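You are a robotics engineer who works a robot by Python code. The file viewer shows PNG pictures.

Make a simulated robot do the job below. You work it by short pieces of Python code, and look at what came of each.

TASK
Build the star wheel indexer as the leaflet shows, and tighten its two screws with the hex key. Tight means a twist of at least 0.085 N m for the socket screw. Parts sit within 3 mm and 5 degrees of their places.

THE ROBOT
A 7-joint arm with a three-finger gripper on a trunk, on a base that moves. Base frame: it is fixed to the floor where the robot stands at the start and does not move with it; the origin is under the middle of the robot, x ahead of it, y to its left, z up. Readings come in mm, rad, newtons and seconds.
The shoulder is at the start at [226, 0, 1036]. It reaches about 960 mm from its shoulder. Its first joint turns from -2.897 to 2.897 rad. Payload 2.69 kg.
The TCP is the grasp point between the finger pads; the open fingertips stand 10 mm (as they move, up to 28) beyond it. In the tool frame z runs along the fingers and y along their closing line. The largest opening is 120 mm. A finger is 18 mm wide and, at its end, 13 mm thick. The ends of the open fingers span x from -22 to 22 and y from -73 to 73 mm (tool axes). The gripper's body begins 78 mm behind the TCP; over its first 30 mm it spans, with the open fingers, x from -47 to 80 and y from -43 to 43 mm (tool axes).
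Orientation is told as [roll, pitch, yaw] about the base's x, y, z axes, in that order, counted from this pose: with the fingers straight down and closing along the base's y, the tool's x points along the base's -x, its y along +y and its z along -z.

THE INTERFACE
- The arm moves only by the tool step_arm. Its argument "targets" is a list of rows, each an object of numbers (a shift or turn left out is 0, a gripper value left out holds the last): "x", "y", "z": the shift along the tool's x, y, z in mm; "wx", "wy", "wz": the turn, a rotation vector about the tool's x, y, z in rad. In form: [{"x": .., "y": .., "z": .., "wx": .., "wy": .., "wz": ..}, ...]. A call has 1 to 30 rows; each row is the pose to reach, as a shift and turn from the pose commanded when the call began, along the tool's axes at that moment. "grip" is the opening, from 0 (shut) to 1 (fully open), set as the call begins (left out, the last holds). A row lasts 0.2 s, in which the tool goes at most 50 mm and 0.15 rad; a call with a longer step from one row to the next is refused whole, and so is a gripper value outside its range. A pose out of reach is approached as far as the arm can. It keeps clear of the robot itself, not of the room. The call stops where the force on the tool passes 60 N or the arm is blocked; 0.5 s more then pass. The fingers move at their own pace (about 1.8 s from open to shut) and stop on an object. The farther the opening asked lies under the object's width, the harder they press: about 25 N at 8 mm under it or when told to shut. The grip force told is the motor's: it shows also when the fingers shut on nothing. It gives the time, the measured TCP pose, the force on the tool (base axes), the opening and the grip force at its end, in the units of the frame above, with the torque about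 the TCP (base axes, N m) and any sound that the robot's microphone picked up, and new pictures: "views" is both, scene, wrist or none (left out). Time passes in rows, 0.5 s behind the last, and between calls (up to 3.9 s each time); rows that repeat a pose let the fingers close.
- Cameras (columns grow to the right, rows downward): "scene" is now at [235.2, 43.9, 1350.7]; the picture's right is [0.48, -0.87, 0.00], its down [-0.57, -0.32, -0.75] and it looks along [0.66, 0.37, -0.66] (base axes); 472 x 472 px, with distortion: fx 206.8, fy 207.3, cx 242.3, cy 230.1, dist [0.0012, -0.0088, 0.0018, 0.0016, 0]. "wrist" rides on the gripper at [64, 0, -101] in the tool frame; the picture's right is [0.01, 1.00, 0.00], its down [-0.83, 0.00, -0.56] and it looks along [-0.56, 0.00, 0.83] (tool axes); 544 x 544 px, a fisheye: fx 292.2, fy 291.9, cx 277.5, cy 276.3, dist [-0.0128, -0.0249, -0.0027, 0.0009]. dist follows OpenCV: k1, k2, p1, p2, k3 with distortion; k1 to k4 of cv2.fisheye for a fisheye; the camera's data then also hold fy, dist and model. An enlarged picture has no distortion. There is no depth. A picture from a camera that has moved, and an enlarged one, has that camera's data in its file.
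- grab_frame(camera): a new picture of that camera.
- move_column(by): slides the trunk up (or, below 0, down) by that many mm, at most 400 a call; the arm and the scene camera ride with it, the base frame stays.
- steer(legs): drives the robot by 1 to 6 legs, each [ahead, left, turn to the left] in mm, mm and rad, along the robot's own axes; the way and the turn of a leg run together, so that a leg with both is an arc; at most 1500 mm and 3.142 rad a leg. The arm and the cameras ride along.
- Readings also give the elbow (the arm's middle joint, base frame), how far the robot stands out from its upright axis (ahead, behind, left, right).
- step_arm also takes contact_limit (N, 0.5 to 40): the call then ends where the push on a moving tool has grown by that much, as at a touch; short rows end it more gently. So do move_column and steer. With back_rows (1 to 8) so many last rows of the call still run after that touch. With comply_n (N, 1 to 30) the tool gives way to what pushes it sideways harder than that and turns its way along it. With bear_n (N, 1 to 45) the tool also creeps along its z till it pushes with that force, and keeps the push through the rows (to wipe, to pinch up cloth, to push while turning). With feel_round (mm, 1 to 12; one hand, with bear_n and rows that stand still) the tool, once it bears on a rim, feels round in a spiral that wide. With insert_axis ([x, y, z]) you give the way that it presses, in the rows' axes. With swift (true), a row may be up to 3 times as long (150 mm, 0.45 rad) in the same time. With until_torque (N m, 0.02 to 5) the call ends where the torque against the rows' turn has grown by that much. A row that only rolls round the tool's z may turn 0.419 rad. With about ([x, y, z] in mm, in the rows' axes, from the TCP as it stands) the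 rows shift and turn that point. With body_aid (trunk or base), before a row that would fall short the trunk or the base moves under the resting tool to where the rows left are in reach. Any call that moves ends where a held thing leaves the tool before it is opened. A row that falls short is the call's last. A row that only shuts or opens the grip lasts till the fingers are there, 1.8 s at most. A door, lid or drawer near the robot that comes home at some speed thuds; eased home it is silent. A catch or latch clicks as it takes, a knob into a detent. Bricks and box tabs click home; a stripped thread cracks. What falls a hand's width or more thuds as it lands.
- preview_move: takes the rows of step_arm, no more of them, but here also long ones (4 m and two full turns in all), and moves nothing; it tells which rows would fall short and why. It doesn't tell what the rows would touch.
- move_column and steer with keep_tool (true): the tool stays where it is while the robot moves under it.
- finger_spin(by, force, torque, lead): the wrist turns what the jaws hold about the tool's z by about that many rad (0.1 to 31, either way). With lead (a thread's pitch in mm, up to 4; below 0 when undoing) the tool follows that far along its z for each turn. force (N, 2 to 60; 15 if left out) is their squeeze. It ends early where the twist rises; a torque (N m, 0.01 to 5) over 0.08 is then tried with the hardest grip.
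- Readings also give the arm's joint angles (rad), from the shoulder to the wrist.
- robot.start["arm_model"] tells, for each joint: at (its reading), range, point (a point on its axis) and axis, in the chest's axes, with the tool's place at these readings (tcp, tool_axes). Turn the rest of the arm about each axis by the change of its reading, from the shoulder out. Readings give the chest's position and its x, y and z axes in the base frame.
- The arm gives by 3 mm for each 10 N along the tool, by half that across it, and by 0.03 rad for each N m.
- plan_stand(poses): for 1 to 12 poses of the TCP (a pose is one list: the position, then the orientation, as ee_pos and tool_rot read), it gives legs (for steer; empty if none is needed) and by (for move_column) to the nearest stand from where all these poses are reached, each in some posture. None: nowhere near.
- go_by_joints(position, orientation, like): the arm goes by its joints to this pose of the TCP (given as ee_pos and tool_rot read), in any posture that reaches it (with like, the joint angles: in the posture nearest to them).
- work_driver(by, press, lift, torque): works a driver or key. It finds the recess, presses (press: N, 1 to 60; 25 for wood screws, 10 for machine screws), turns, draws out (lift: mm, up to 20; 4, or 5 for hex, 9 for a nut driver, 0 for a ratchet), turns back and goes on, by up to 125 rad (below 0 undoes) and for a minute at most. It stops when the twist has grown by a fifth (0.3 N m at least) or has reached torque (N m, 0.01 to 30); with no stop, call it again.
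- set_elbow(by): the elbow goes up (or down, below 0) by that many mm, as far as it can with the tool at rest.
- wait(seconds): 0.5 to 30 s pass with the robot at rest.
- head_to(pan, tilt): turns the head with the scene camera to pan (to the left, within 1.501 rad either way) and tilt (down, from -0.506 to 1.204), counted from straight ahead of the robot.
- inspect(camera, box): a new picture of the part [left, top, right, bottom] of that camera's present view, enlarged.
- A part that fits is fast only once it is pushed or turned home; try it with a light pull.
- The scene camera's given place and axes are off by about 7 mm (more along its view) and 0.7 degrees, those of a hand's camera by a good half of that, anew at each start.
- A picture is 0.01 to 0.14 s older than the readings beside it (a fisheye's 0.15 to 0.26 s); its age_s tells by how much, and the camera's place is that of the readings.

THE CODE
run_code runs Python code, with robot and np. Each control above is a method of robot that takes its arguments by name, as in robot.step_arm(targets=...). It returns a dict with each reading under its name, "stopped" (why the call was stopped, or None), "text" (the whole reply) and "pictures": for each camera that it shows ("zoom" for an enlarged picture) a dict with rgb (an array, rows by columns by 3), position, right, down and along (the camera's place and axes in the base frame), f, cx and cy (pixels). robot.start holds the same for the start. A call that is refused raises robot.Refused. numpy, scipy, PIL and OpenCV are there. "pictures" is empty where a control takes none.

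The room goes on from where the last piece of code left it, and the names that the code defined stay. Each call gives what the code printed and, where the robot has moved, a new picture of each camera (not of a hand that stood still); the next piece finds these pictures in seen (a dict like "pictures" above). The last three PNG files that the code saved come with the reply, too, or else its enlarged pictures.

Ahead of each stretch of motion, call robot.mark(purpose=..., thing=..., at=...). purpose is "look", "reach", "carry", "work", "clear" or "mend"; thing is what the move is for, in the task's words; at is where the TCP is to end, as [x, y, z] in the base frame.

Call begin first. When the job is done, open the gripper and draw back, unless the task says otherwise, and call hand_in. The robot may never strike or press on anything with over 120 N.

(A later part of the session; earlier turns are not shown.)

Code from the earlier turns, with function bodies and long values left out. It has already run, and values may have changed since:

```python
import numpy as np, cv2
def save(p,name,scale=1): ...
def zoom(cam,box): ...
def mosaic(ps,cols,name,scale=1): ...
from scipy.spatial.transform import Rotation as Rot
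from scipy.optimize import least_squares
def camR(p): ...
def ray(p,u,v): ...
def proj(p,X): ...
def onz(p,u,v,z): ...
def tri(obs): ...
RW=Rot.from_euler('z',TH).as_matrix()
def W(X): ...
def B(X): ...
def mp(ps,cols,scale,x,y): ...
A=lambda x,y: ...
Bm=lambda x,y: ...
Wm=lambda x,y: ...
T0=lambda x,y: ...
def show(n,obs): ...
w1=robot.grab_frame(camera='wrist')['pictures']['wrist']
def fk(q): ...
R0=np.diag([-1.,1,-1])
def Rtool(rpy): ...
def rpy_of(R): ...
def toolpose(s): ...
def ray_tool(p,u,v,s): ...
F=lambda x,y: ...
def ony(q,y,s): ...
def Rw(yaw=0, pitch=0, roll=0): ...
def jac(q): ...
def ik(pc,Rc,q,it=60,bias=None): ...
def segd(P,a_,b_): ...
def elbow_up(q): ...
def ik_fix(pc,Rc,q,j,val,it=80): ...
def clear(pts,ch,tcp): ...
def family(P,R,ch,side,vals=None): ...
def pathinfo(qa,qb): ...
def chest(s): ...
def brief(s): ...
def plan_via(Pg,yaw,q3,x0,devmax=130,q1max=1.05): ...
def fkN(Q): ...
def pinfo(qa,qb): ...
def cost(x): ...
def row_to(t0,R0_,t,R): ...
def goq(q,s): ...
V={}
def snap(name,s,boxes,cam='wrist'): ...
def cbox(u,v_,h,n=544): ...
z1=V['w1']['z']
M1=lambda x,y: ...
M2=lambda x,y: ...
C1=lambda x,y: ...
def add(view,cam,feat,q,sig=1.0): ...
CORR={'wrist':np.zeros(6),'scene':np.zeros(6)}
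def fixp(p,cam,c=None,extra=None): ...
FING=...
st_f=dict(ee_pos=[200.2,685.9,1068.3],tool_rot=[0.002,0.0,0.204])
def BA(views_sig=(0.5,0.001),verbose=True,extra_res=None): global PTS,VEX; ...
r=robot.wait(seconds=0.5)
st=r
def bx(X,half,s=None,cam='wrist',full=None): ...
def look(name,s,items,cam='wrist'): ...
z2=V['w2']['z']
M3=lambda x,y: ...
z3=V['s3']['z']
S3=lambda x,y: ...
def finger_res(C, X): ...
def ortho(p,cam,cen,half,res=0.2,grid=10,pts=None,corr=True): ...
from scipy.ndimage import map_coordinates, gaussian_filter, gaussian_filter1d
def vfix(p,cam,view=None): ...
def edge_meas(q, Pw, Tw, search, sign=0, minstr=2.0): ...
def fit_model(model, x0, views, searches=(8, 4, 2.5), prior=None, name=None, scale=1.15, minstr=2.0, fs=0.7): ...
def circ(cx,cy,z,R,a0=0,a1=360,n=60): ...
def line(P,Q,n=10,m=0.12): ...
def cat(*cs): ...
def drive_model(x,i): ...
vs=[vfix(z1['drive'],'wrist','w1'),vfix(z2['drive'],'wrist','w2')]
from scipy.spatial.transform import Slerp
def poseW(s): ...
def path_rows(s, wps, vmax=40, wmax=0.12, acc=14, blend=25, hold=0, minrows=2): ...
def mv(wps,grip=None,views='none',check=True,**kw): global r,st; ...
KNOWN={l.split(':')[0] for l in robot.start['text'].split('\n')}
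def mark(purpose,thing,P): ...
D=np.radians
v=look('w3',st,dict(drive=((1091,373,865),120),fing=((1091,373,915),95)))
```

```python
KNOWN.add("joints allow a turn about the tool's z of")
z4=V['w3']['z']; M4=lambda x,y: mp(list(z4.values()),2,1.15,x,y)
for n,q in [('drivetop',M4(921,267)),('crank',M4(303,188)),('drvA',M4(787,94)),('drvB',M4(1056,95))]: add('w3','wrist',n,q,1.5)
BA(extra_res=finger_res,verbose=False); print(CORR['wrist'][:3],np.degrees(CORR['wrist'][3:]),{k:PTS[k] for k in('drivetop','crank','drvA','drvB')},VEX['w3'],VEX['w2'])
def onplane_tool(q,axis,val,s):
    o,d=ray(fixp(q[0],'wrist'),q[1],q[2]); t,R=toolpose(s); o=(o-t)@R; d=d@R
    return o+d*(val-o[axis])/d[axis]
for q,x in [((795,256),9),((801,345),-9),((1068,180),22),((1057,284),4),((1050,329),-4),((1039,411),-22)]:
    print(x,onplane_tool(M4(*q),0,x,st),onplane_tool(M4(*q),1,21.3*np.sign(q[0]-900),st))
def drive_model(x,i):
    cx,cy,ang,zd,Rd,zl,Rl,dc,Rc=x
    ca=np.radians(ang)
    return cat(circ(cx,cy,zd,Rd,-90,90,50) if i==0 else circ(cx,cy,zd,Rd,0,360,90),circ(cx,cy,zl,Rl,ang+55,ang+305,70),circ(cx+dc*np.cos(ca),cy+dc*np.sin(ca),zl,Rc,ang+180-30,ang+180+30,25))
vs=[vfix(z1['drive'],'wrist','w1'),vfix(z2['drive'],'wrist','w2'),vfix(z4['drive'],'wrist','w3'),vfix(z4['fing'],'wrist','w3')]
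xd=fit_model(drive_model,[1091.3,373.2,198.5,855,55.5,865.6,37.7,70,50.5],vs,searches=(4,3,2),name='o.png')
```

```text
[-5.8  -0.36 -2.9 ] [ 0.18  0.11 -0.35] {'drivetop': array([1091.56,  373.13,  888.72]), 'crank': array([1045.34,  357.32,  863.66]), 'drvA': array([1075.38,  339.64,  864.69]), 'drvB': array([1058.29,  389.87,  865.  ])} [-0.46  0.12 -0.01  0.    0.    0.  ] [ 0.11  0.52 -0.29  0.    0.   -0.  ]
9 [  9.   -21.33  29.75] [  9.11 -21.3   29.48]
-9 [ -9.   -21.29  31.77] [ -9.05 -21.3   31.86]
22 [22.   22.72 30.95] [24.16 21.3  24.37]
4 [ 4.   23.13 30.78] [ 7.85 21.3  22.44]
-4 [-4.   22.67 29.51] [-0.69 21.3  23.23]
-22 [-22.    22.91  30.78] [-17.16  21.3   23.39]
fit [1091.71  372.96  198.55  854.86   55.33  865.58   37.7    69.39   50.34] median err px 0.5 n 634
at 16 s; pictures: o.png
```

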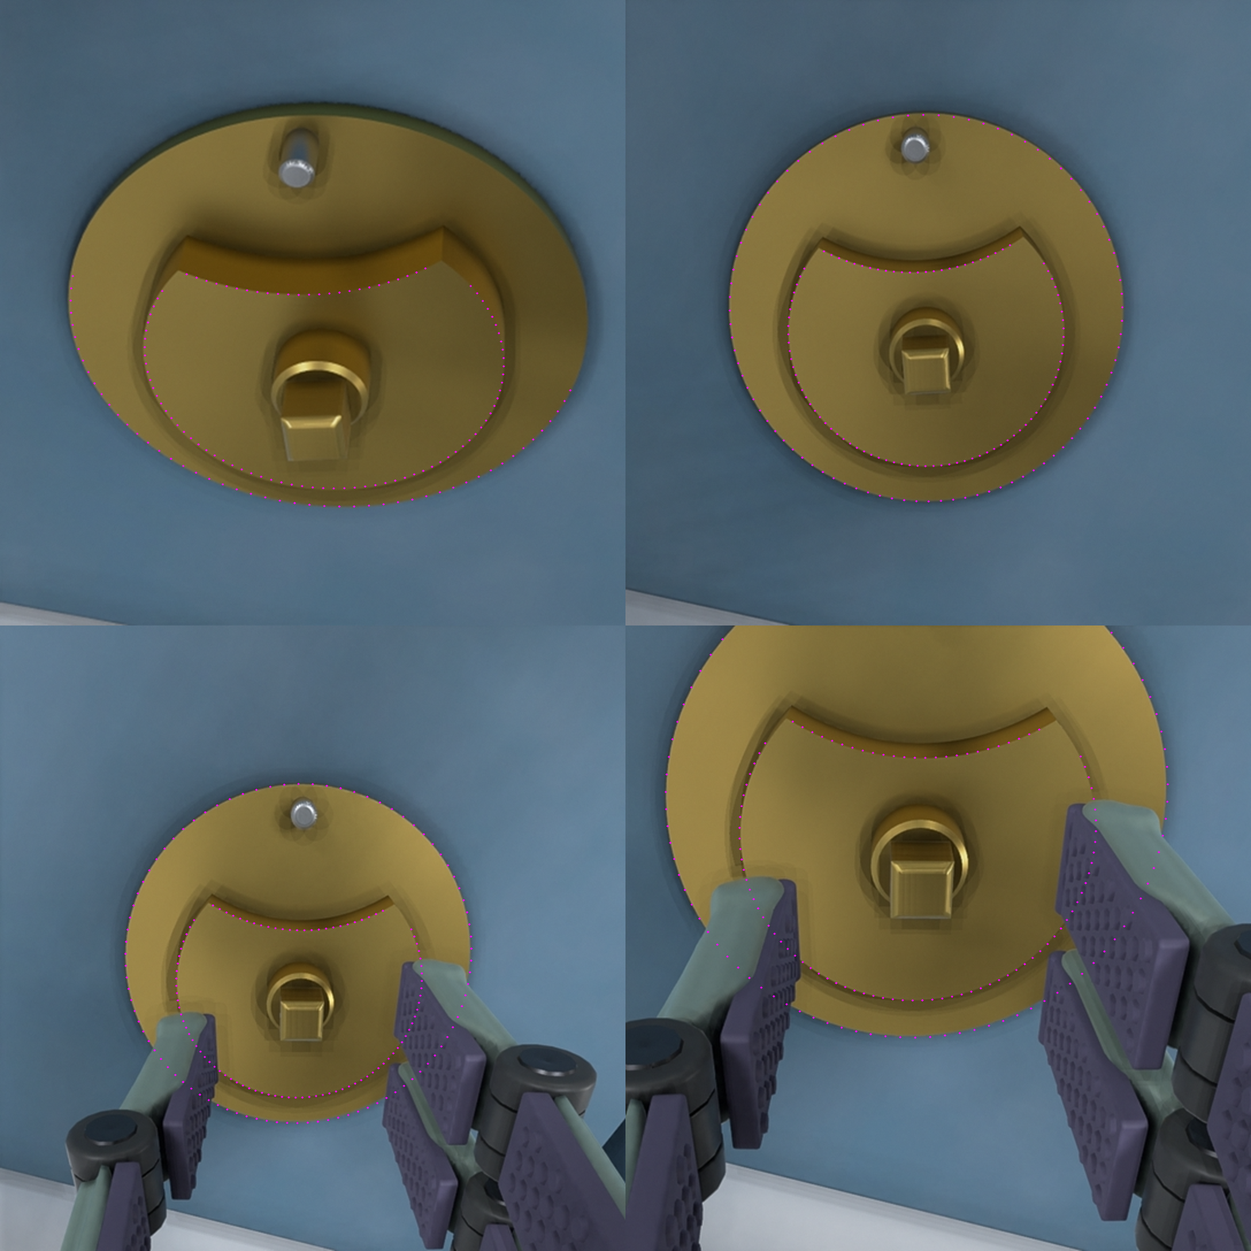

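```python
st_w3=st
FING2=[(M4(*q),x) for q,x in [((795,256),9),((801,345),-9),((1068,180),22),((1057,284),4),((1050,329),-4),((1039,411),-22)]]
finger_res0=finger_res
def finger_res2(C,X):
    t,R=toolpose(st_w3); out=[]
    for q,x in FING2:
        o,d=ray(fixp(q[0],'wrist',C[0]),q[1],q[2]); o=(o-t)@R; d=d@R
        out.append(o+d*(x-o[0])/d[0])
    out=np.array(out); global FO; FO=out
    return np.r_[finger_res0(C,X),(out[:,2].mean()-28)/1.0,(out[:2,1].mean()+out[2:,1].mean())/0.6,(out[2:,1].mean()-out[:2,1].mean()-43.2)/1.0]
BA(extra_res=finger_res2,verbose=False); print(CORR['wrist'][:3],np.degrees(CORR['wrist'][3:]),FO.mean(0),FO[:,1],finger_res2(np.array([CORR['wrist']]),None))
vs=[vfix(z1['drive'],'wrist','w1'),vfix(z2['drive'],'wrist','w2'),vfix(z4['drive'],'wrist','w3'),vfix(z4['fing'],'wrist','w3')]
xd=fit_model(drive_model,xd+[0,0,0,1,0,1,0,0,0],vs,searches=(8,4,3,2))
print(VEX['w3'],{k:PTS[k] for k in('pinL','pinR','soL','soR','plFR','plBL')})
```

```text
[-6.4   0.66 -2.92] [ 0.18  0.14 -0.35] [ 0.    7.41 28.21] [-21.64 -21.64  21.64  22.2   21.8   22.11] [ 0.89 -0.73 -0.53  0.19  0.21  0.49  0.38]
fit [1092.75  372.76  198.55  855.18   55.4   865.95   37.73   69.47   50.38] median err px 0.48 n 634
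[-0.45  0.1  -0.02  0.    0.    0.  ] {'pinL': array([805.3 , 298.25, 883.95]), 'pinR': array([805.17, 228.16, 883.42]), 'soL': array([806.01, 368.2 , 880.61]), 'soR': array([804.7 , 158.23, 881.06]), 'plFR': array([740.07, 144.21, 860.54]), 'plBL': array([869.81, 382.33, 861.97])}
at 16 s; pictures: none, as the robot has not moved
```

```python
def grip(g,n=1,**kw):
    global st,r
    r=robot.step_arm(targets=[dict(x=0)]*n,grip=g,views='none',**kw); st=r; brief(r)
    ex=[l for l in r['text'].split('\n') if l.split(':')[0] not in KNOWN]
    if ex: print('  >>',ex)
    return r
mv([((1093,372.8,896.2),Rw(D(18.5)))],vmax=15,acc=6)
if st['stopped'] is None and abs(st['force'][2])<4:
    grip(0.0)
v=look('w4',st,dict(drive=((1092,373,860),150),fing=((1092,373,875),70)))
mosaic(list(v['z'].values()),2,'a.png',1.15)
```

```text
t 17.5 stop None | tcpW [1091.27  371.94  894.8 ] rpyW(deg) [-0.23  0.23 18.45] | w 42.6 gf 0.5 | F_W [0.06 0.29 0.5 ] T_W [-0.03 -0.03  0.03] | elbW [ 747.  469. 1100.] q [-0.95  1.76  1.56  1.31  1.38  1.63  2.45] chestz 1035.9
t 18.4 stop None | tcpW [1091.86  372.33  894.9 ] rpyW(deg) [-0.06  0.06 18.51] | w 19.1 gf 25.2 | F_W [1.4  1.34 0.7 ] T_W [ 0.   -0.04 -0.01] | elbW [ 746.  472. 1103.] q [-0.95  1.76  1.56  1.31  1.39  1.62  2.45] chestz 1035.9
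  >> ['mean force: [0.03, 0.6, -0.01]']
at 18 s; pictures: scene, wrist, a.png
```

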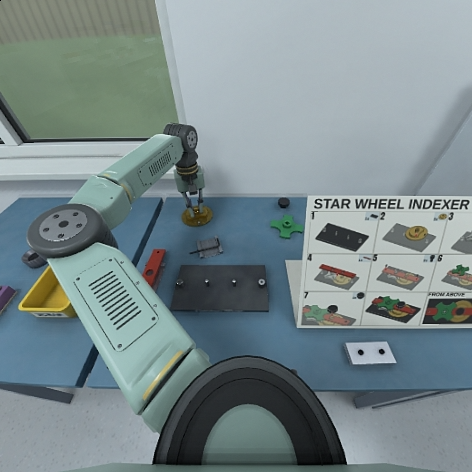

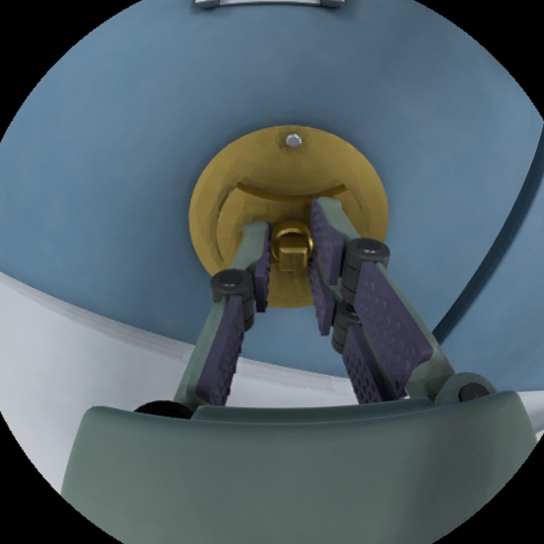

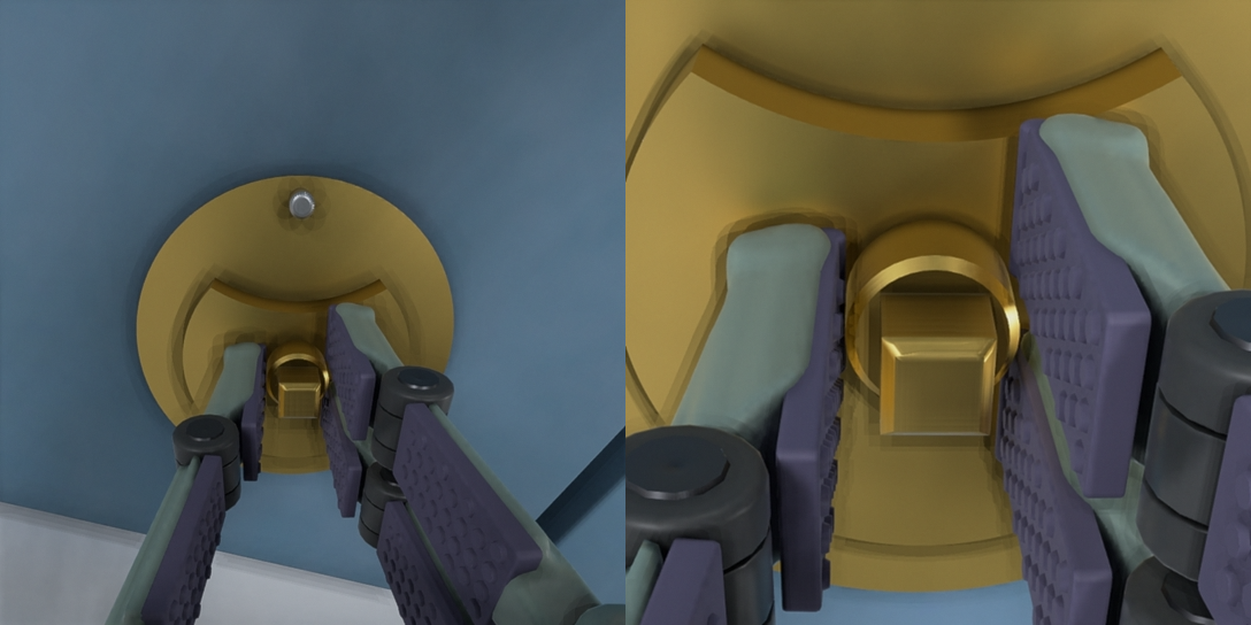

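```python
KNOWN.add('mean force')
st_g=st
mark('carry','drive wheel',(805,228.5,906))
t,_=poseW(st)
mv([((t[0],t[1],945),None),((812,305,950),Rw(D(89.8)))],vmax=38,acc=12,blend=28,hold=2)
print(st.get('mean force'))
v=look('w5',st,dict(plate=((804,195,875),85),soR=((804,158.3,881),40),pinR=((805,228,884),40),wheel=((812,305,912),150)))
mosaic(list(v['z'].values()),2,'a.png',1.15)
```

```text
t 21.9 stop None | tcpW [813.71 304.94 948.9 ] rpyW(deg) [ 0.23  0.   90.18] | w 19.1 gf 25.2 | F_W [-1.12  0.03 -7.9 ] T_W [-0.01  0.02 -0.07] | elbW [ 538.  539. 1163.] q [-1.58  1.89  1.23  2.32  1.1   1.59  0.78] chestz 1036.3
[0.01, -0.08, -7.77]
at 22 s; pictures: scene, wrist, a.png
```

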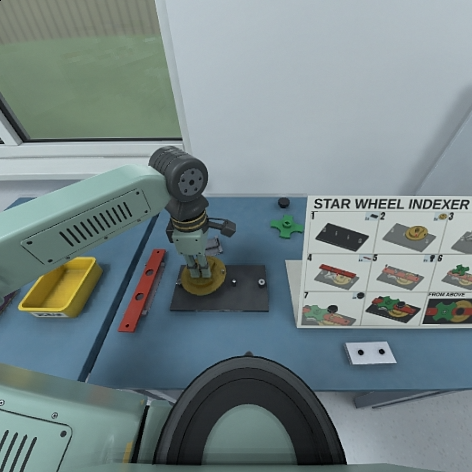

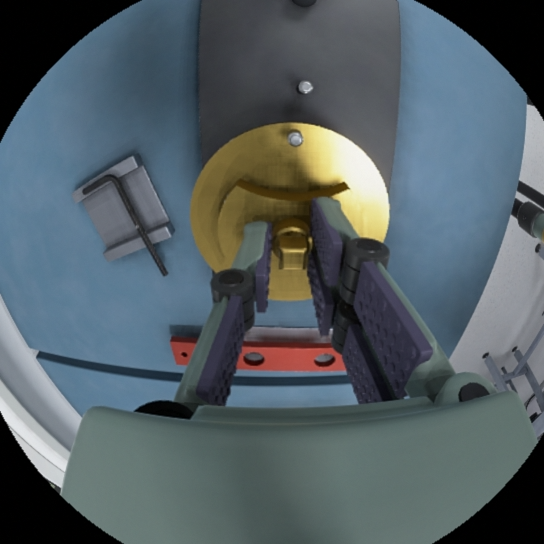

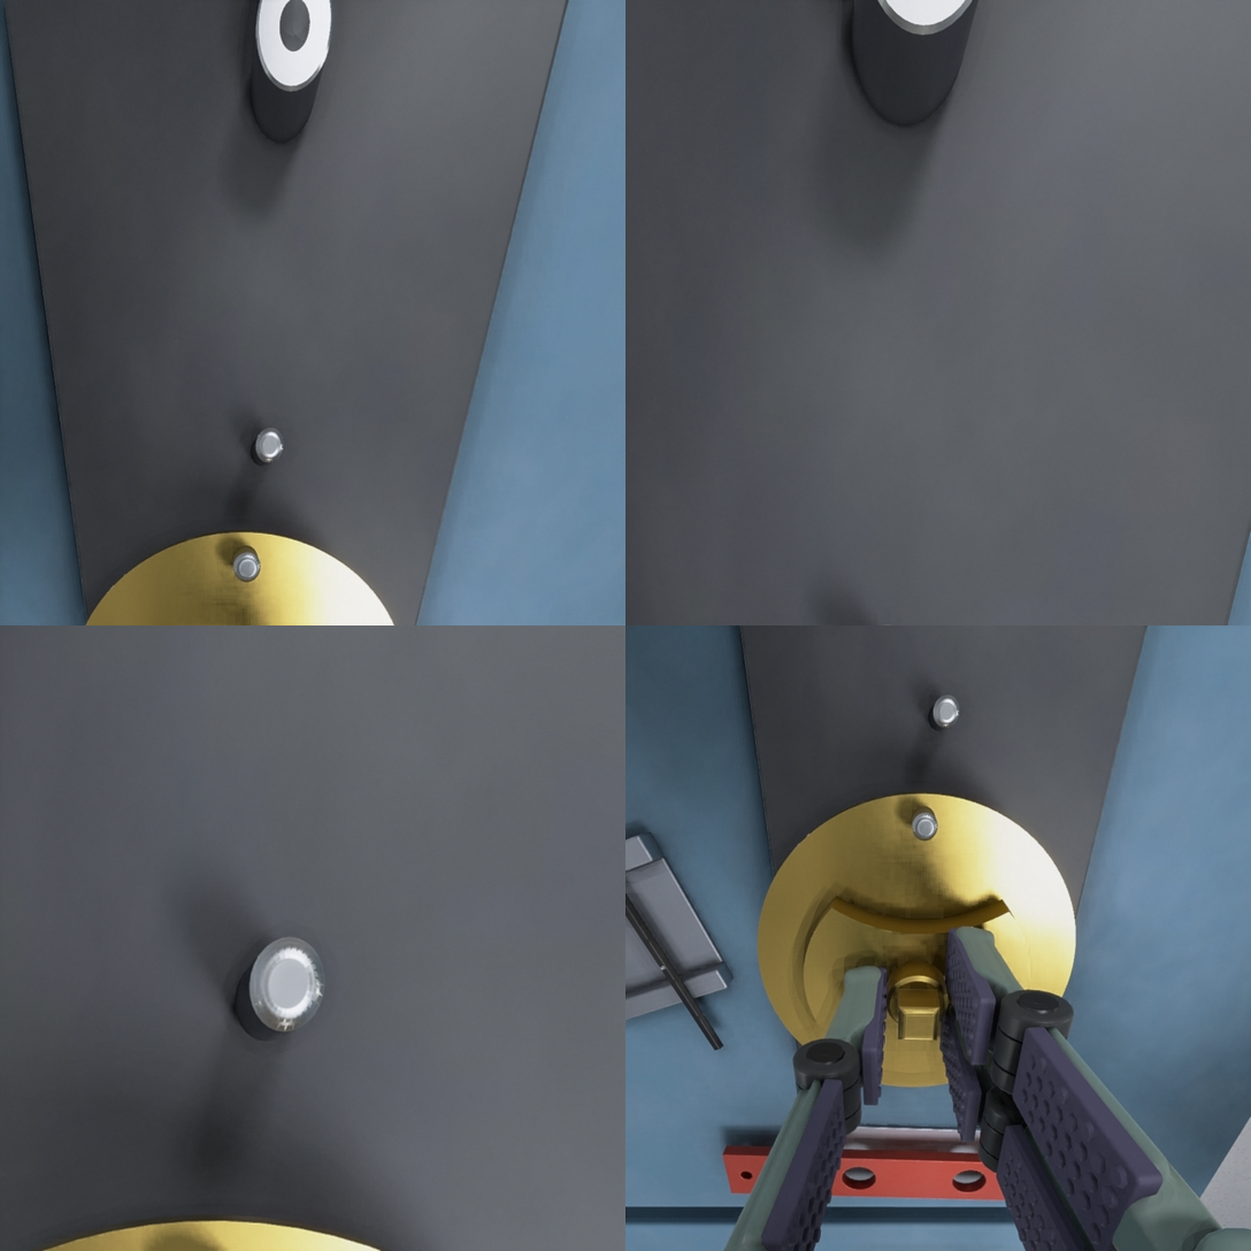

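```python
z5=V['w5']['z']; M5=lambda x,y: mp([z5[k] for k in ('plate','soR','pinR','wheel')],2,1.15,x,y)
for n,q in [('soR',M5(294.5,22)),('pinR',M5(286.5,984)),('keytip',M5(718,1047)),('key5',M5(662,967)),('brF',M5(747,1175)),('br2',M5(859,1178)),('br1',M5(968,1180))]: add('w5','wrist',n,q,1.2)
BA(extra_res=finger_res2,verbose=False); print(CORR['wrist'][:3],np.degrees(CORR['wrist'][3:]),finger_res2(np.array([CORR['wrist']]),None)); print(VEX['w5'],{k:PTS[k] for k in('pinL','pinR','soL','soR','drivetop')})
def toolview(p,s,cam='wrist'):
    # camera re-expressed so that 'work axes' are the tool's place with z up (yaw 0): independent of the reading's noise
    q=fixp(p,cam); t,R=toolpose(s); T=RW@R0@R.T
    q=dict(q); q.update(position=T@(q['position']-t),right=T@q['right'],down=T@q['down'],along=T@q['along']); return q
for nm in ('w1','w2','w3','w4','w5'):
    q=toolview(V[nm]['full'],V[nm]['s']); print(nm,W(q['position']),W(q['along'])*100,W(q['right'])*100)
```

```text
[-6.26  0.65 -2.51] [ 0.16  0.08 -0.39] [ 0.95 -0.9  -0.7   0.43  0.    0.3   0.2 ]
[-0.09  0.26 -0.15  0.    0.   -0.  ] {'pinL': array([805.75, 297.93, 883.86]), 'pinR': array([805.62, 227.73, 883.43]), 'soL': array([806.42, 367.88, 880.42]), 'soR': array([805.53, 157.51, 880.98]), 'drivetop': array([1092.72,  372.71,  889.24])}
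w1 [-64.61  -6.99 103.78] [ 55.37   0.43 -83.27] [-1.24 99.99 -0.31]
w2 [-64.84  -7.58 104.04] [ 55.35   0.33 -83.28] [-1.03 99.99 -0.29]
w3 [-65.24  -6.86 104.28] [ 55.47   0.34 -83.21] [-1.16 99.99 -0.37]
w4 [-63.95  -6.65 103.99] [ 55.3    0.21 -83.32] [-1.1  99.99 -0.48]
w5 [-65.53  -6.81 103.55] [ 55.47   0.25 -83.2 ] [-1.02 99.99 -0.39]
at 22 s; pictures: none, as the robot has not moved
```

```python
def cam_in_tool(names):
    ts=[];Rs=[]
    for p_,s in names:
        t,R=toolpose(s); ts.append((np.array(p_['position'])-t)@R); Rs.append(R.T@camR(p_))
    print(np.array(ts)); return np.mean(ts,0),Rot.from_matrix(Rs).mean().as_matrix()
CAMT,CAMR=cam_in_tool([(V[n]['full'],V[n]['s']) for n in ('w1','w2','w3','w4','w5')]+[(w1,st_f),(robot.start['pictures']['wrist'],robot.start)])
print(CAMT,CAMR*100)
def handpose(p,extra=None):
    # tool pose (work axes) that belongs to a wrist picture
    q=fixp(p,'wrist',np.zeros(6),extra); R=camR(q)@CAMR.T; return W(q['position']-R@CAMT),RW.T@R
def toolview(p):
    q=dict(p); T=RW@R0; Rc=T@CAMR
    q.update(position=T@CAMT,right=Rc[:,0],down=Rc[:,1],along=Rc[:,2]); return fixp(q,'wrist')
def rigid(PT_,x):
    R=Rot.from_euler('xyz',np.radians(x[3:6])).as_matrix(); return PT_[0]@R.T+x[:3],PT_[1]@R.T
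# drive wheel in own axes: origin = underside centre, crank along -u
DW=cat(circ(0,0,5.0,55.4,0,360,120),circ(0,0,15.8,37.73,55+180,55+180+45,15),circ(0,0,15.8,37.73,180-100,180-55,15),circ(-69.47,0,15.8,50.38,-30,30,30),circ(-49.5,0,14,3,0,360,12))
for nm,k in (('w4','drive'),('w5','wheel')):
    q=toolview(V[nm]['z'][k])
    xh=fit_model(lambda x,i:rigid(DW,x),[0,0,-45,0,0,0],[q],searches=(10,6,3,2),name=nm+'.png')
```

```text
[[  63.79   -0.73 -101.33]
 [  64.01   -1.31 -101.6 ]
 [  64.41   -0.59 -101.83]
 [  63.13   -0.39 -101.54]
 [  64.69   -0.54 -101.1 ]
 [  62.8    -0.8  -100.6 ]
 [  63.5    -1.63 -101.4 ]]
[  63.76   -0.86 -101.34] [[  0.47 -83.11 -55.6 ]
 [100.     0.45   0.18]
 [  0.1  -55.6   83.12]]
fit [  0.29  -0.21 -45.05  -0.54   0.28   0.21] median err px 0.08 n 172
fit [ -1.74   0.11 -46.53  -0.07   4.45  -0.45] median err px 0.19 n 171
at 22 s; pictures: w4.png, w5.png
```

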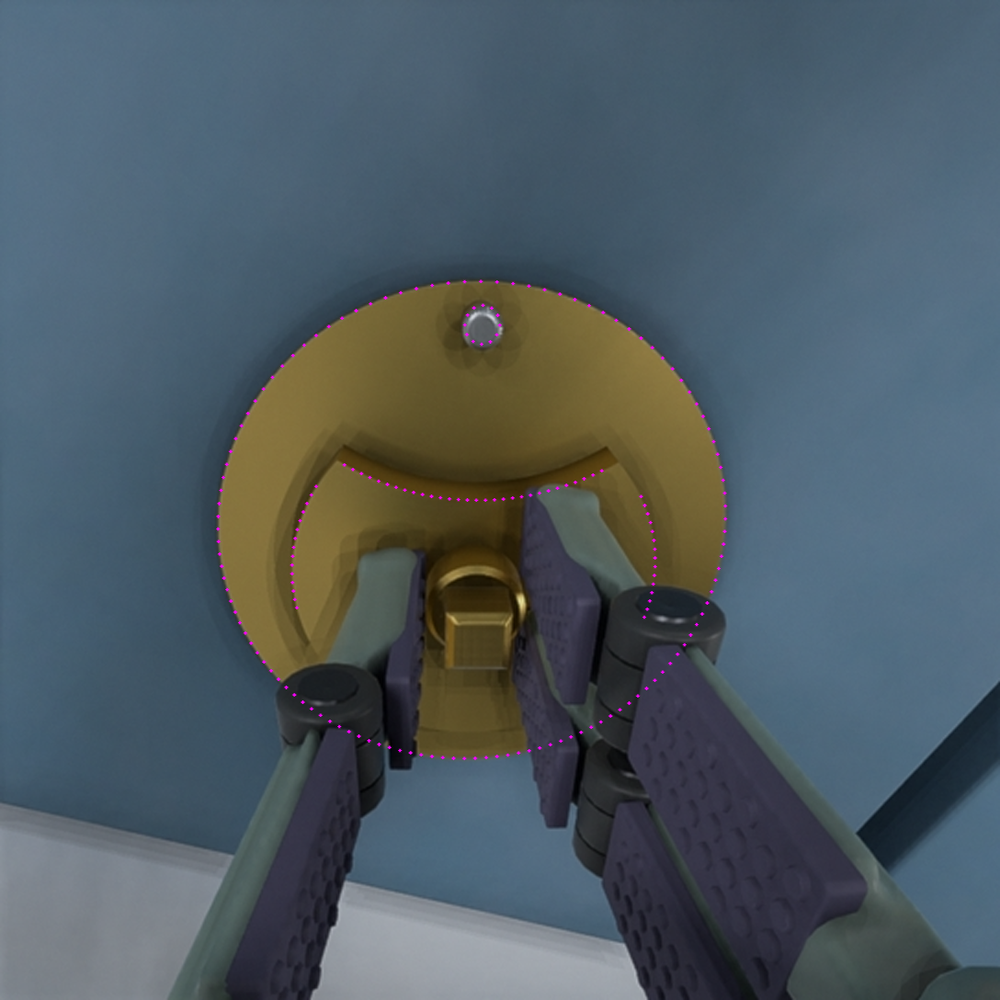

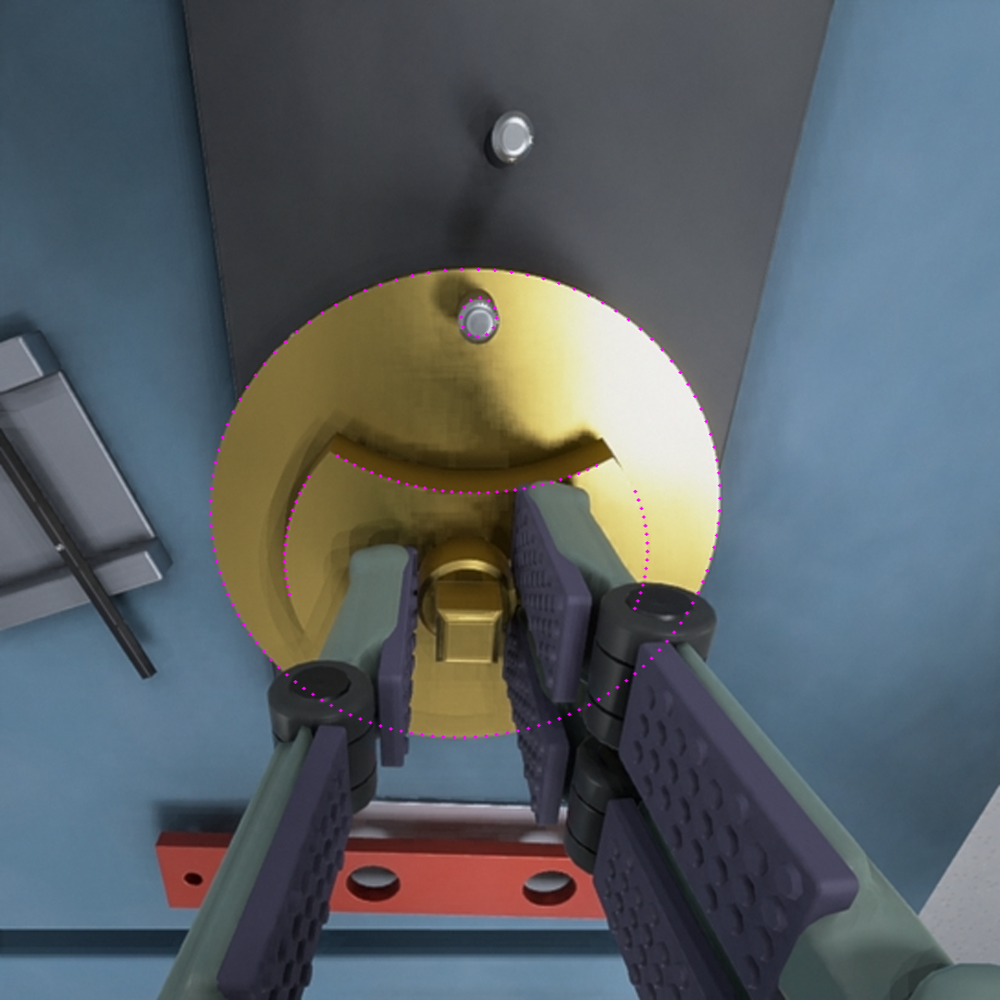

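```python
def tool_for(xh,Pw,yaw,Rdes=None):
    Rx=Rot.from_euler('xyz',np.radians(xh[3:6])).as_matrix(); Rp=R0.T@Rx; tp=R0.T@xh[:3]
    Rd=Rot.from_euler('z',yaw).as_matrix() if Rdes is None else Rdes
    Rt=Rd@Rp.T; return np.array(Pw,float)-Rt@tp,Rt
def part_in_W(xh,pose):
    Rx=Rot.from_euler('xyz',np.radians(xh[3:6])).as_matrix(); t,R=pose
    return t+R@R0.T@xh[:3],np.degrees(Rot.from_matrix(R@R0.T@Rx).as_euler('xyz'))
def setpose(pose):
    # let the next move start from this (camera-derived) pose
    global st
    st=dict(st); st['ee_pos']=B(pose[0]); st['tool_rot']=rpy_of(RW@pose[1])
def onzW(q,z,cam='wrist'): return W(onz(fixp(q[0],cam),q[1],q[2],z))
pin=onzW(M5(286.5,984),883.5); so=onzW(M5(294.5,22),880.7); print(pin,so,pin-so)
hp=handpose(z5['wheel']); print(hp[0],np.degrees(rpy_of(hp[1])))
setpose(hp)
Pt,Rt=tool_for(xh,(pin[0],pin[1],888.5),D(89.76)); print(Pt,np.degrees(rpy_of(Rt)))
mv([(Pt+[0,0,6],Rt),(Pt,Rt)],vmax=22,acc=8,blend=6,hold=2)
v=look('w6',st,dict(soR=((805.5,157.5,881),45),wheel=((805.5,228,895),150),pl=((805,150,861),150)))
xh=fit_model(lambda x,i:rigid(DW,x),xh,[toolview(v['z']['wheel'])],searches=(10,6,3,2))
print(part_in_W(xh,handpose(v['z']['wheel'])))
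mosaic(list(v['z'].values()),2,'a.png',1.15)
```

```text
[805.68 227.38 883.5 ] [805.65 156.81 880.7 ] [ 0.03 70.57  2.8 ]
[813.48 304.14 948.75] [ 0.22 -0.08 90.13]
[805.82 225.51 935.02] [ 0.03 -4.45 90.21]
t 23.8 stop None | tcpW [804.99 227.6  938.5 ] rpyW(deg) [-0.29 -4.01 89.9 ] | w 19.1 gf 24.8 | F_W [ 0.02 -0.41 -7.9 ] T_W [-0.04  0.03  0.03] | elbW [ 624.  526. 1160.] q [-1.33  1.88  1.21  2.42  1.13  1.63  0.44] chestz 1038.0
fit [ -2.     0.12 -46.57   0.06   5.02  -0.51] median err px 0.23 n 162
(array([804.18, 228.25, 890.7 ]), array([ 0.  ,  0.91, 89.42]))
at 24 s; pictures: scene, wrist, a.png
```

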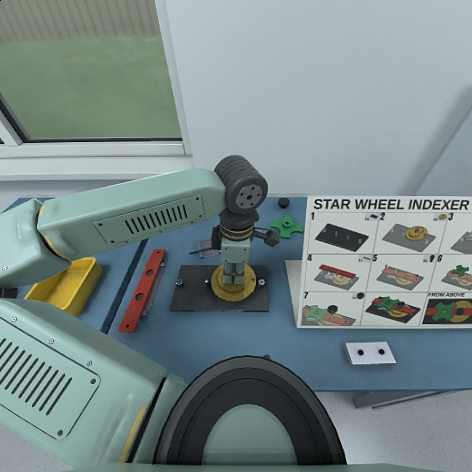

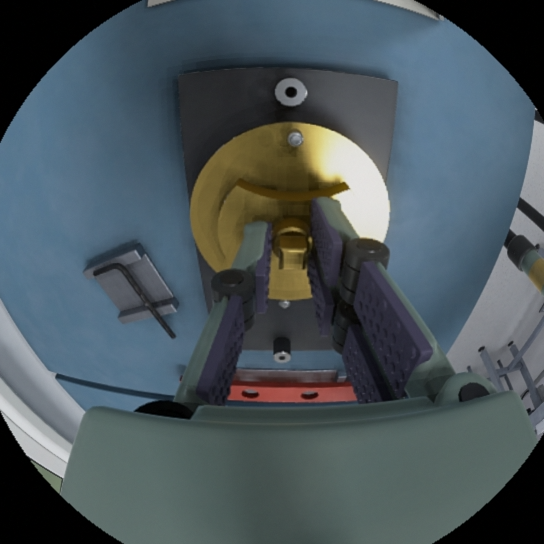

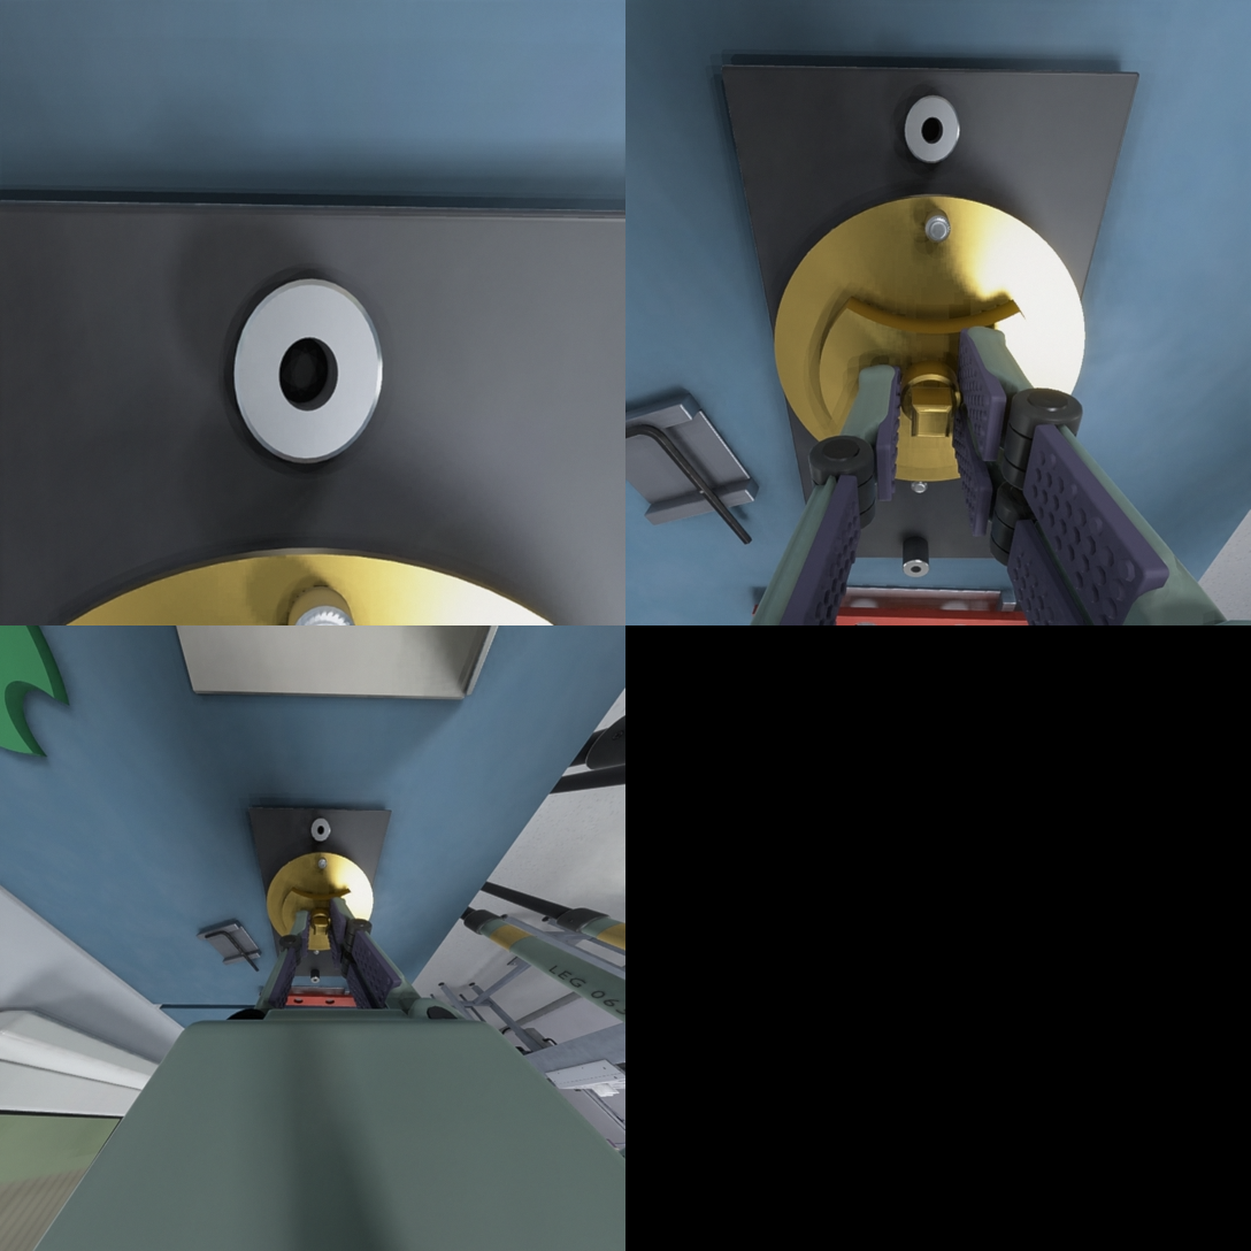

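```python
z6=V['w6']['z']; M6=lambda x,y: mp([z6[k] for k in ('soR','wheel','pl','pl')],2,1.15,x,y)
def fit_ring(p,P,rads,searches=(6,3,2),free_z=False,name=None,cam='wrist',tv=False):
    q=toolview(p) if tv else fixp(p,cam); P=np.array(P,float)
    def model(x,i): return cat(*[circ(x[0],x[1],P[2],x[2+k],n=40) for k in range(len(rads))])
    return fit_model(model,[P[0],P[1],*rads],[q],searches=searches,name=name)
so6=onzW(M6(308,373),880.7); print(so6)
xs=fit_ring(z6['soR'],so6,[3.0,7.9],searches=(4,2))
for n,q,z in [('pinL',M6(920,487),883.7),('soL',M6(915.5,569),880.7),('plBR',M6(722,67),861),('plFR',M6(1139,74),861)]: print(n,onzW(q,z),PTS[n])
for n,q in [('soR',M6(308,373)),('pinL',M6(920,487)),('soL',M6(915.5,569)),('plBR',M6(722,67)),('plFR',M6(1139,74)),('keytip',M6(749,541)),('key5',M6(702,492))]: add('w6','wrist',n,q,1.0)
BA(extra_res=finger_res2,verbose=False); print(CORR['wrist'][:3],np.degrees(CORR['wrist'][3:]),VEX['w6'][:3],np.degrees(VEX['w6'][3:]),{k:PTS[k] for k in('pinL','pinR','soL','soR','plBR','plFR','plBL')})
xh=fit_model(lambda x,i:rigid(DW,x),xh,[toolview(z6['wheel'])],searches=(4,2))
hp=handpose(z6['wheel'],VEX['w6']); print(hp[0],part_in_W(xh,hp))
```

```text
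[805.13 158.12 880.7 ]
fit [805.13 158.23   3.16   7.97] median err px 0.19 n 80
pinL [805.13 298.08 883.7 ] [805.75 297.93 883.86]
soL [805.97 367.3  880.7 ] [806.42 367.88 880.42]
plBR [869.83 143.55 861.  ] [869.93 142.76 860.45]
plFR [741.02 144.   861.  ] [740.6  143.73 860.57]
[-6.26  0.59 -2.83] [ 0.14  0.07 -0.36] [ 0.22 -0.16  0.17] [ 0.   -0.01 -0.03] {'pinL': array([805.57, 297.94, 884.03]), 'pinR': array([805.46, 227.78, 883.73]), 'soL': array([806.32, 367.89, 880.57]), 'soR': array([805.32, 157.73, 881.4 ]), 'plBR': array([870.16, 142.99, 860.53]), 'plFR': array([740.74, 143.7 , 860.49]), 'plBL': array([870.05, 382.02, 862.11])}
fit [ -2.16   0.12 -46.32   0.1    5.01  -0.54] median err px 0.2 n 162
[804.45 226.7  937.46] (array([804.42, 227.87, 891.11]), array([ 0.03,  0.9 , 89.36]))
at 24 s; pictures: none, as the robot has not moved
```

```python
setpose(hp)
pin=PTS['pinR']
P1,Rt=tool_for(xh,(pin[0]+0.1,pin[1],887),D(89.75)); P2,_=tool_for(xh,(pin[0]+0.1,pin[1],858),D(89.75))
mv([(P1,Rt),(P2,Rt)],vmax=2.2,wmax=0.02,acc=2,blend=1,contact_limit=7)
v=look('w7',st,dict(wheel=((805.5,228,870),150)))
xh7=fit_model(lambda x,i:rigid(DW,x),xh,[toolview(v['z']['wheel'])],searches=(10,6,3,2))
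print(part_in_W(xh7,handpose(v['z']['wheel'])))
save(v['z']['wheel'],'a.png',1.5)
```

```text
t 27.2 stop stopped in row 15: the force on the tool changed by as much as was asked; the commanded pose now lies on the row's line, as far along as the tool got | tcpW [803.87 227.11 912.  ] rpyW(deg) [-0.06 -5.1  90.53] | w 19.1 gf 24.9 | F_W [-1.37  0.28 -7.  ] T_W [-0.02  0.06  0.02] | elbW [ 628.  522. 1149.] q [-1.31  1.87  1.29  2.44  1.2   1.6   0.41] chestz 1037.9
  >> ["stopped in row 15: the force on the tool changed by as much as was asked; the commanded pose now lies on the row's line, as far along as the tool got"]
fit [ -2.48   0.12 -47.23   0.14   5.66  -0.53] median err px 0.2 n 167
(array([806.09, 226.8 , 864.48]), array([ 0.17,  0.78, 89.89]))
at 27 s; pictures: scene, wrist, a.png
```

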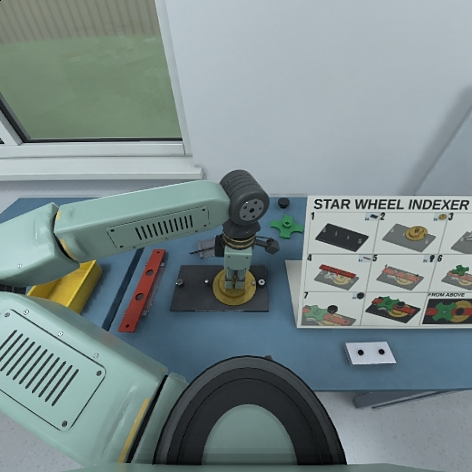

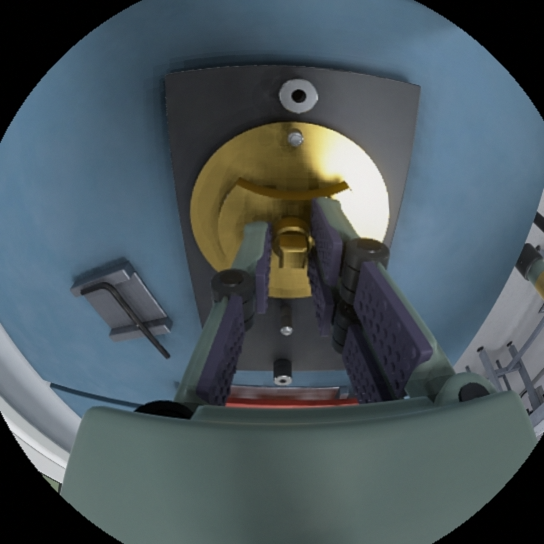

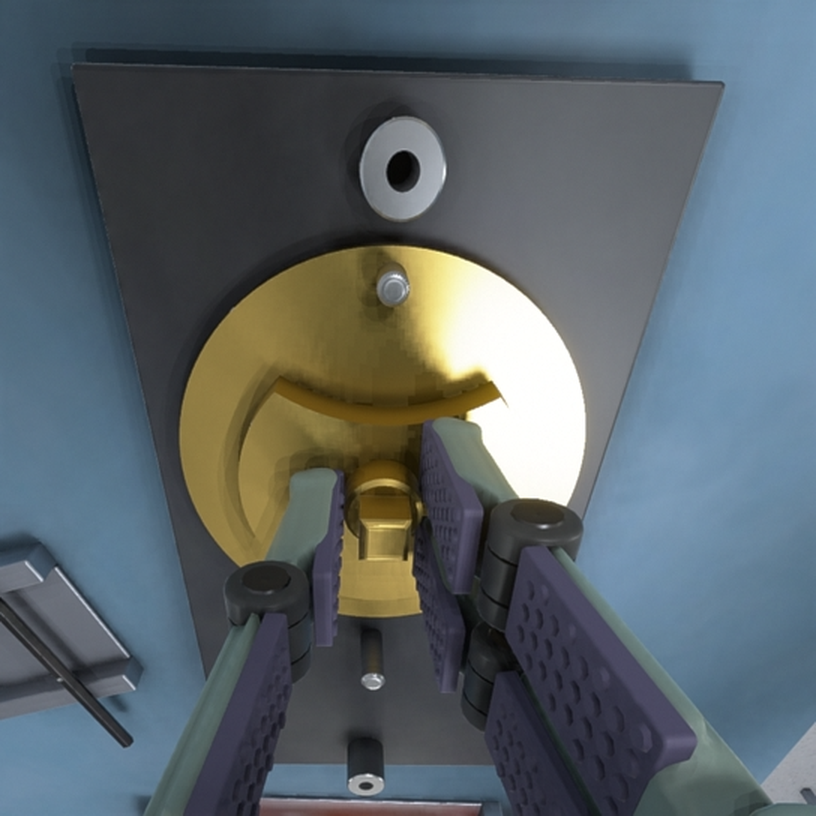

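```python
def rel(d,dR=None,**kw):
    t,R=poseW(st); return mv([(t+np.array(d,float),R if dR is None else Rot.from_rotvec(dR).as_matrix()@R)],**kw)
rel((0,0,-4),vmax=2,acc=2,hold=2,check=False); print(st.get('mean force'))
v=look('w8',st,dict(wheel=((805.5,228,870),150)))
xh8=fit_model(lambda x,i:rigid(DW,x),xh7,[toolview(v['z']['wheel'])],searches=(10,6,3,2))
print(part_in_W(xh8,handpose(v['z']['wheel'])))
```

```text
t 28.3 stop None | tcpW [803.79 227.23 911.7 ] rpyW(deg) [-0.17 -4.98 90.53] | w 19.1 gf 25.1 | F_W [-0.86 -2.17 -1.7 ] T_W [-0.08  0.01  0.02] | elbW [ 633.  524. 1152.] q [-1.31  1.87  1.29  2.44  1.21  1.59  0.41] chestz 1038.1
[-1.04, -2.87, -0.72]
fit [ -2.47   0.12 -47.19   0.05   5.66  -0.69] median err px 0.23 n 167
(array([805.82, 225.39, 864.36]), array([-0.03,  0.82, 89.75]))
at 28 s; pictures: scene, wrist, 122_zoom.png
```

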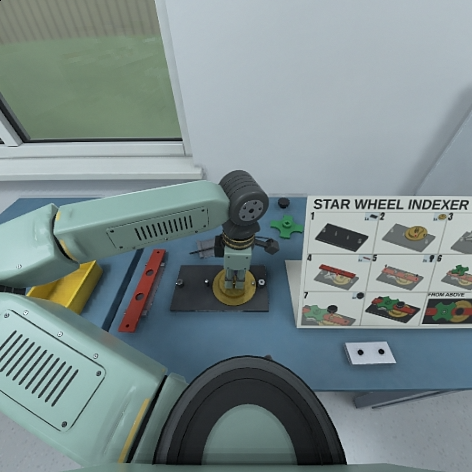

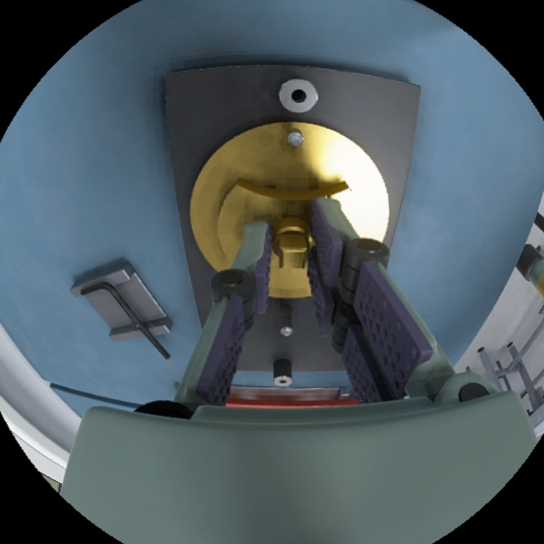

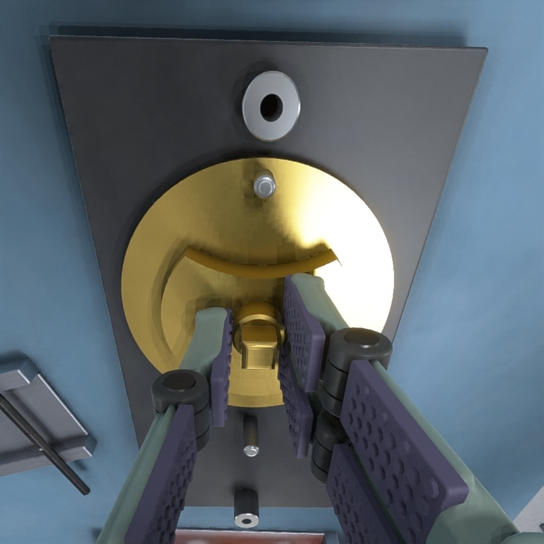

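```python
z8=V['w8']['z']['wheel']; z7=V['w7']['z']['wheel']
M7=lambda x,y:(z7,(x+.5)/1.5-.5,(y+.5)/1.5-.5)
for n,q in [('soR',M7(402.5,171)),('pinL',M7(373,681.5)),('soL',M7(366,785.5)),('plBR',M7(73,64)),('plFR',M7(724,84)),('keytip',M7(129,744))]: add('w7','wrist',n,q,0.7)
BA(views_sig=(0.7,0.0015),extra_res=finger_res2,verbose=False); print(CORR['wrist'][:3],np.degrees(CORR['wrist'][3:]),{k:PTS[k] for k in('pinL','pinR','soL','soR','plBR','plFR','plBL')})
for k in VEX: print(k,VEX[k][:3],np.degrees(VEX[k][3:]))
print(part_in_W(xh7,handpose(z7,VEX['w7'])))
zs=zoom('scene',bx((805,228,870),25,cam='scene')); save(zs,'a.png',2)
```

```text
[-6.26  0.59 -2.9 ] [ 0.14  0.07 -0.34] {'pinL': array([805.7 , 297.85, 884.05]), 'pinR': array([805.47, 227.78, 883.84]), 'soL': array([806.25, 367.78, 880.62]), 'soR': array([805.37, 157.7 , 881.47]), 'plBR': array([870.29, 142.76, 860.57]), 'plFR': array([740.77, 143.57, 860.69]), 'plBL': array([870.01, 381.93, 862.24])}
s0 [ 0.05 -0.12 -0.21] [-0.01  0.03 -0.  ]
s1 [-0.05 -0.02  0.25] [-0.02 -0.01 -0.01]
s2 [ 0.07  0.19 -0.16] [0.   0.   0.01]
s3 [-0.07 -0.03  0.18] [ 0.03 -0.04  0.  ]
w0 [0.07 0.13 0.18] [ 0.02 -0.03  0.01]
w0b [-0.15  0.15 -0.29] [0.03 0.06 0.01]
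w1 [ 0.49 -1.12  0.31] [-0.26 -0.06  0.13]
w2 [ 0.08  0.33 -0.11] [ 0.07  0.02 -0.01]
w3 [-0.52 -0.02  0.04] [-0.    0.02  0.  ]
w5 [-0.2   0.44 -0.28] [ 0.03  0.02 -0.03]
w6 [ 0.29 -0.15  0.31] [ 0.   -0.01 -0.03]
w7 [-0.06 -0.01 -0.19] [-0.    0.01 -0.04]
(array([806.07, 226.8 , 864.29]), array([ 0.18,  0.78, 89.85]))
at 28 s; pictures: a.png
```

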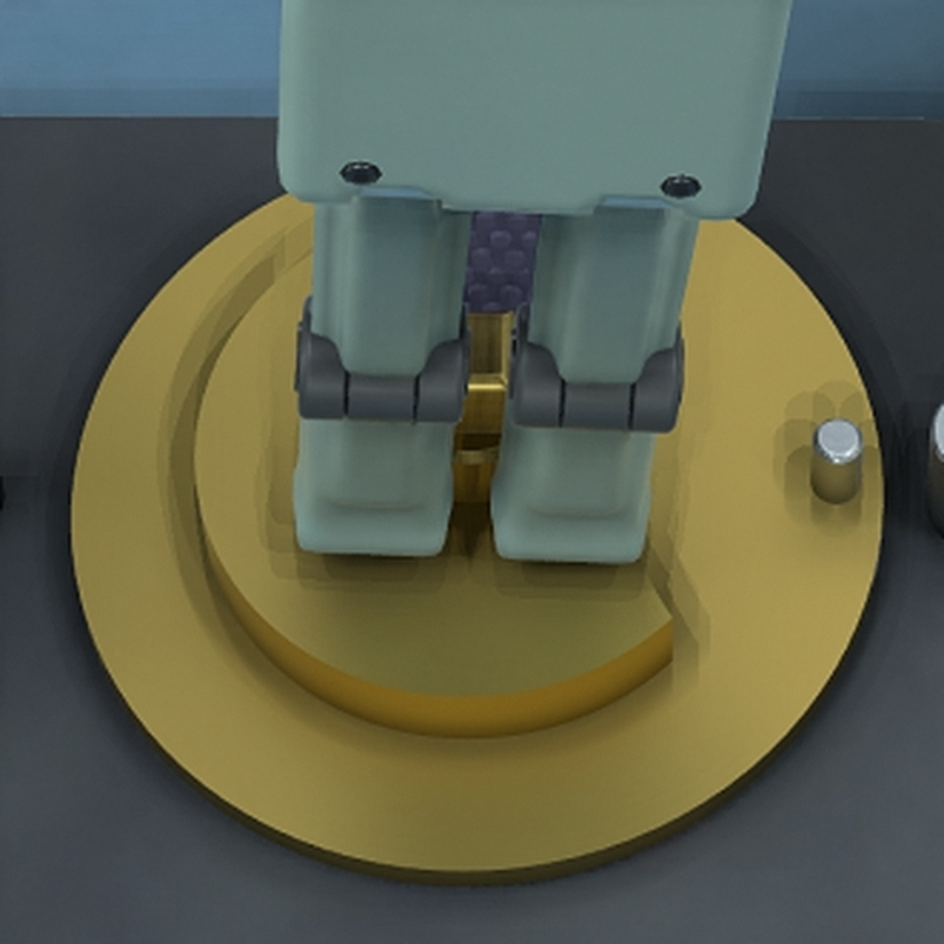

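```python
mark('clear','drive wheel',(805,228,960))
grip(0.33)
v=look('w9',st,dict(wheel=((805.5,228,870),150)))
xh9=fit_model(lambda x,i:rigid(DW,x),xh8,[toolview(v['z']['wheel'])],searches=(12,6,3,2),name='a.png')
print(part_in_W(xh9,handpose(v['z']['wheel'])))
```

```text
t 29.5 stop None | tcpW [803.87 227.11 911.7 ] rpyW(deg) [-0.06 -5.1  90.53] | w 40.1 gf 0.1 | F_W [-0.24 -0.16 -0.1 ] T_W [-0.01  0.02  0.  ] | elbW [ 632.  523. 1150.] q [-1.31  1.87  1.29  2.44  1.21  1.59  0.41] chestz 1038.0
fit [ -2.48   0.41 -47.33  -0.55   5.34  -0.75] median err px 0.22 n 183
(array([805.59, 225.34, 864.23]), array([-0.56,  0.42, 89.71]))
at 30 s; pictures: scene, wrist, a.png
```

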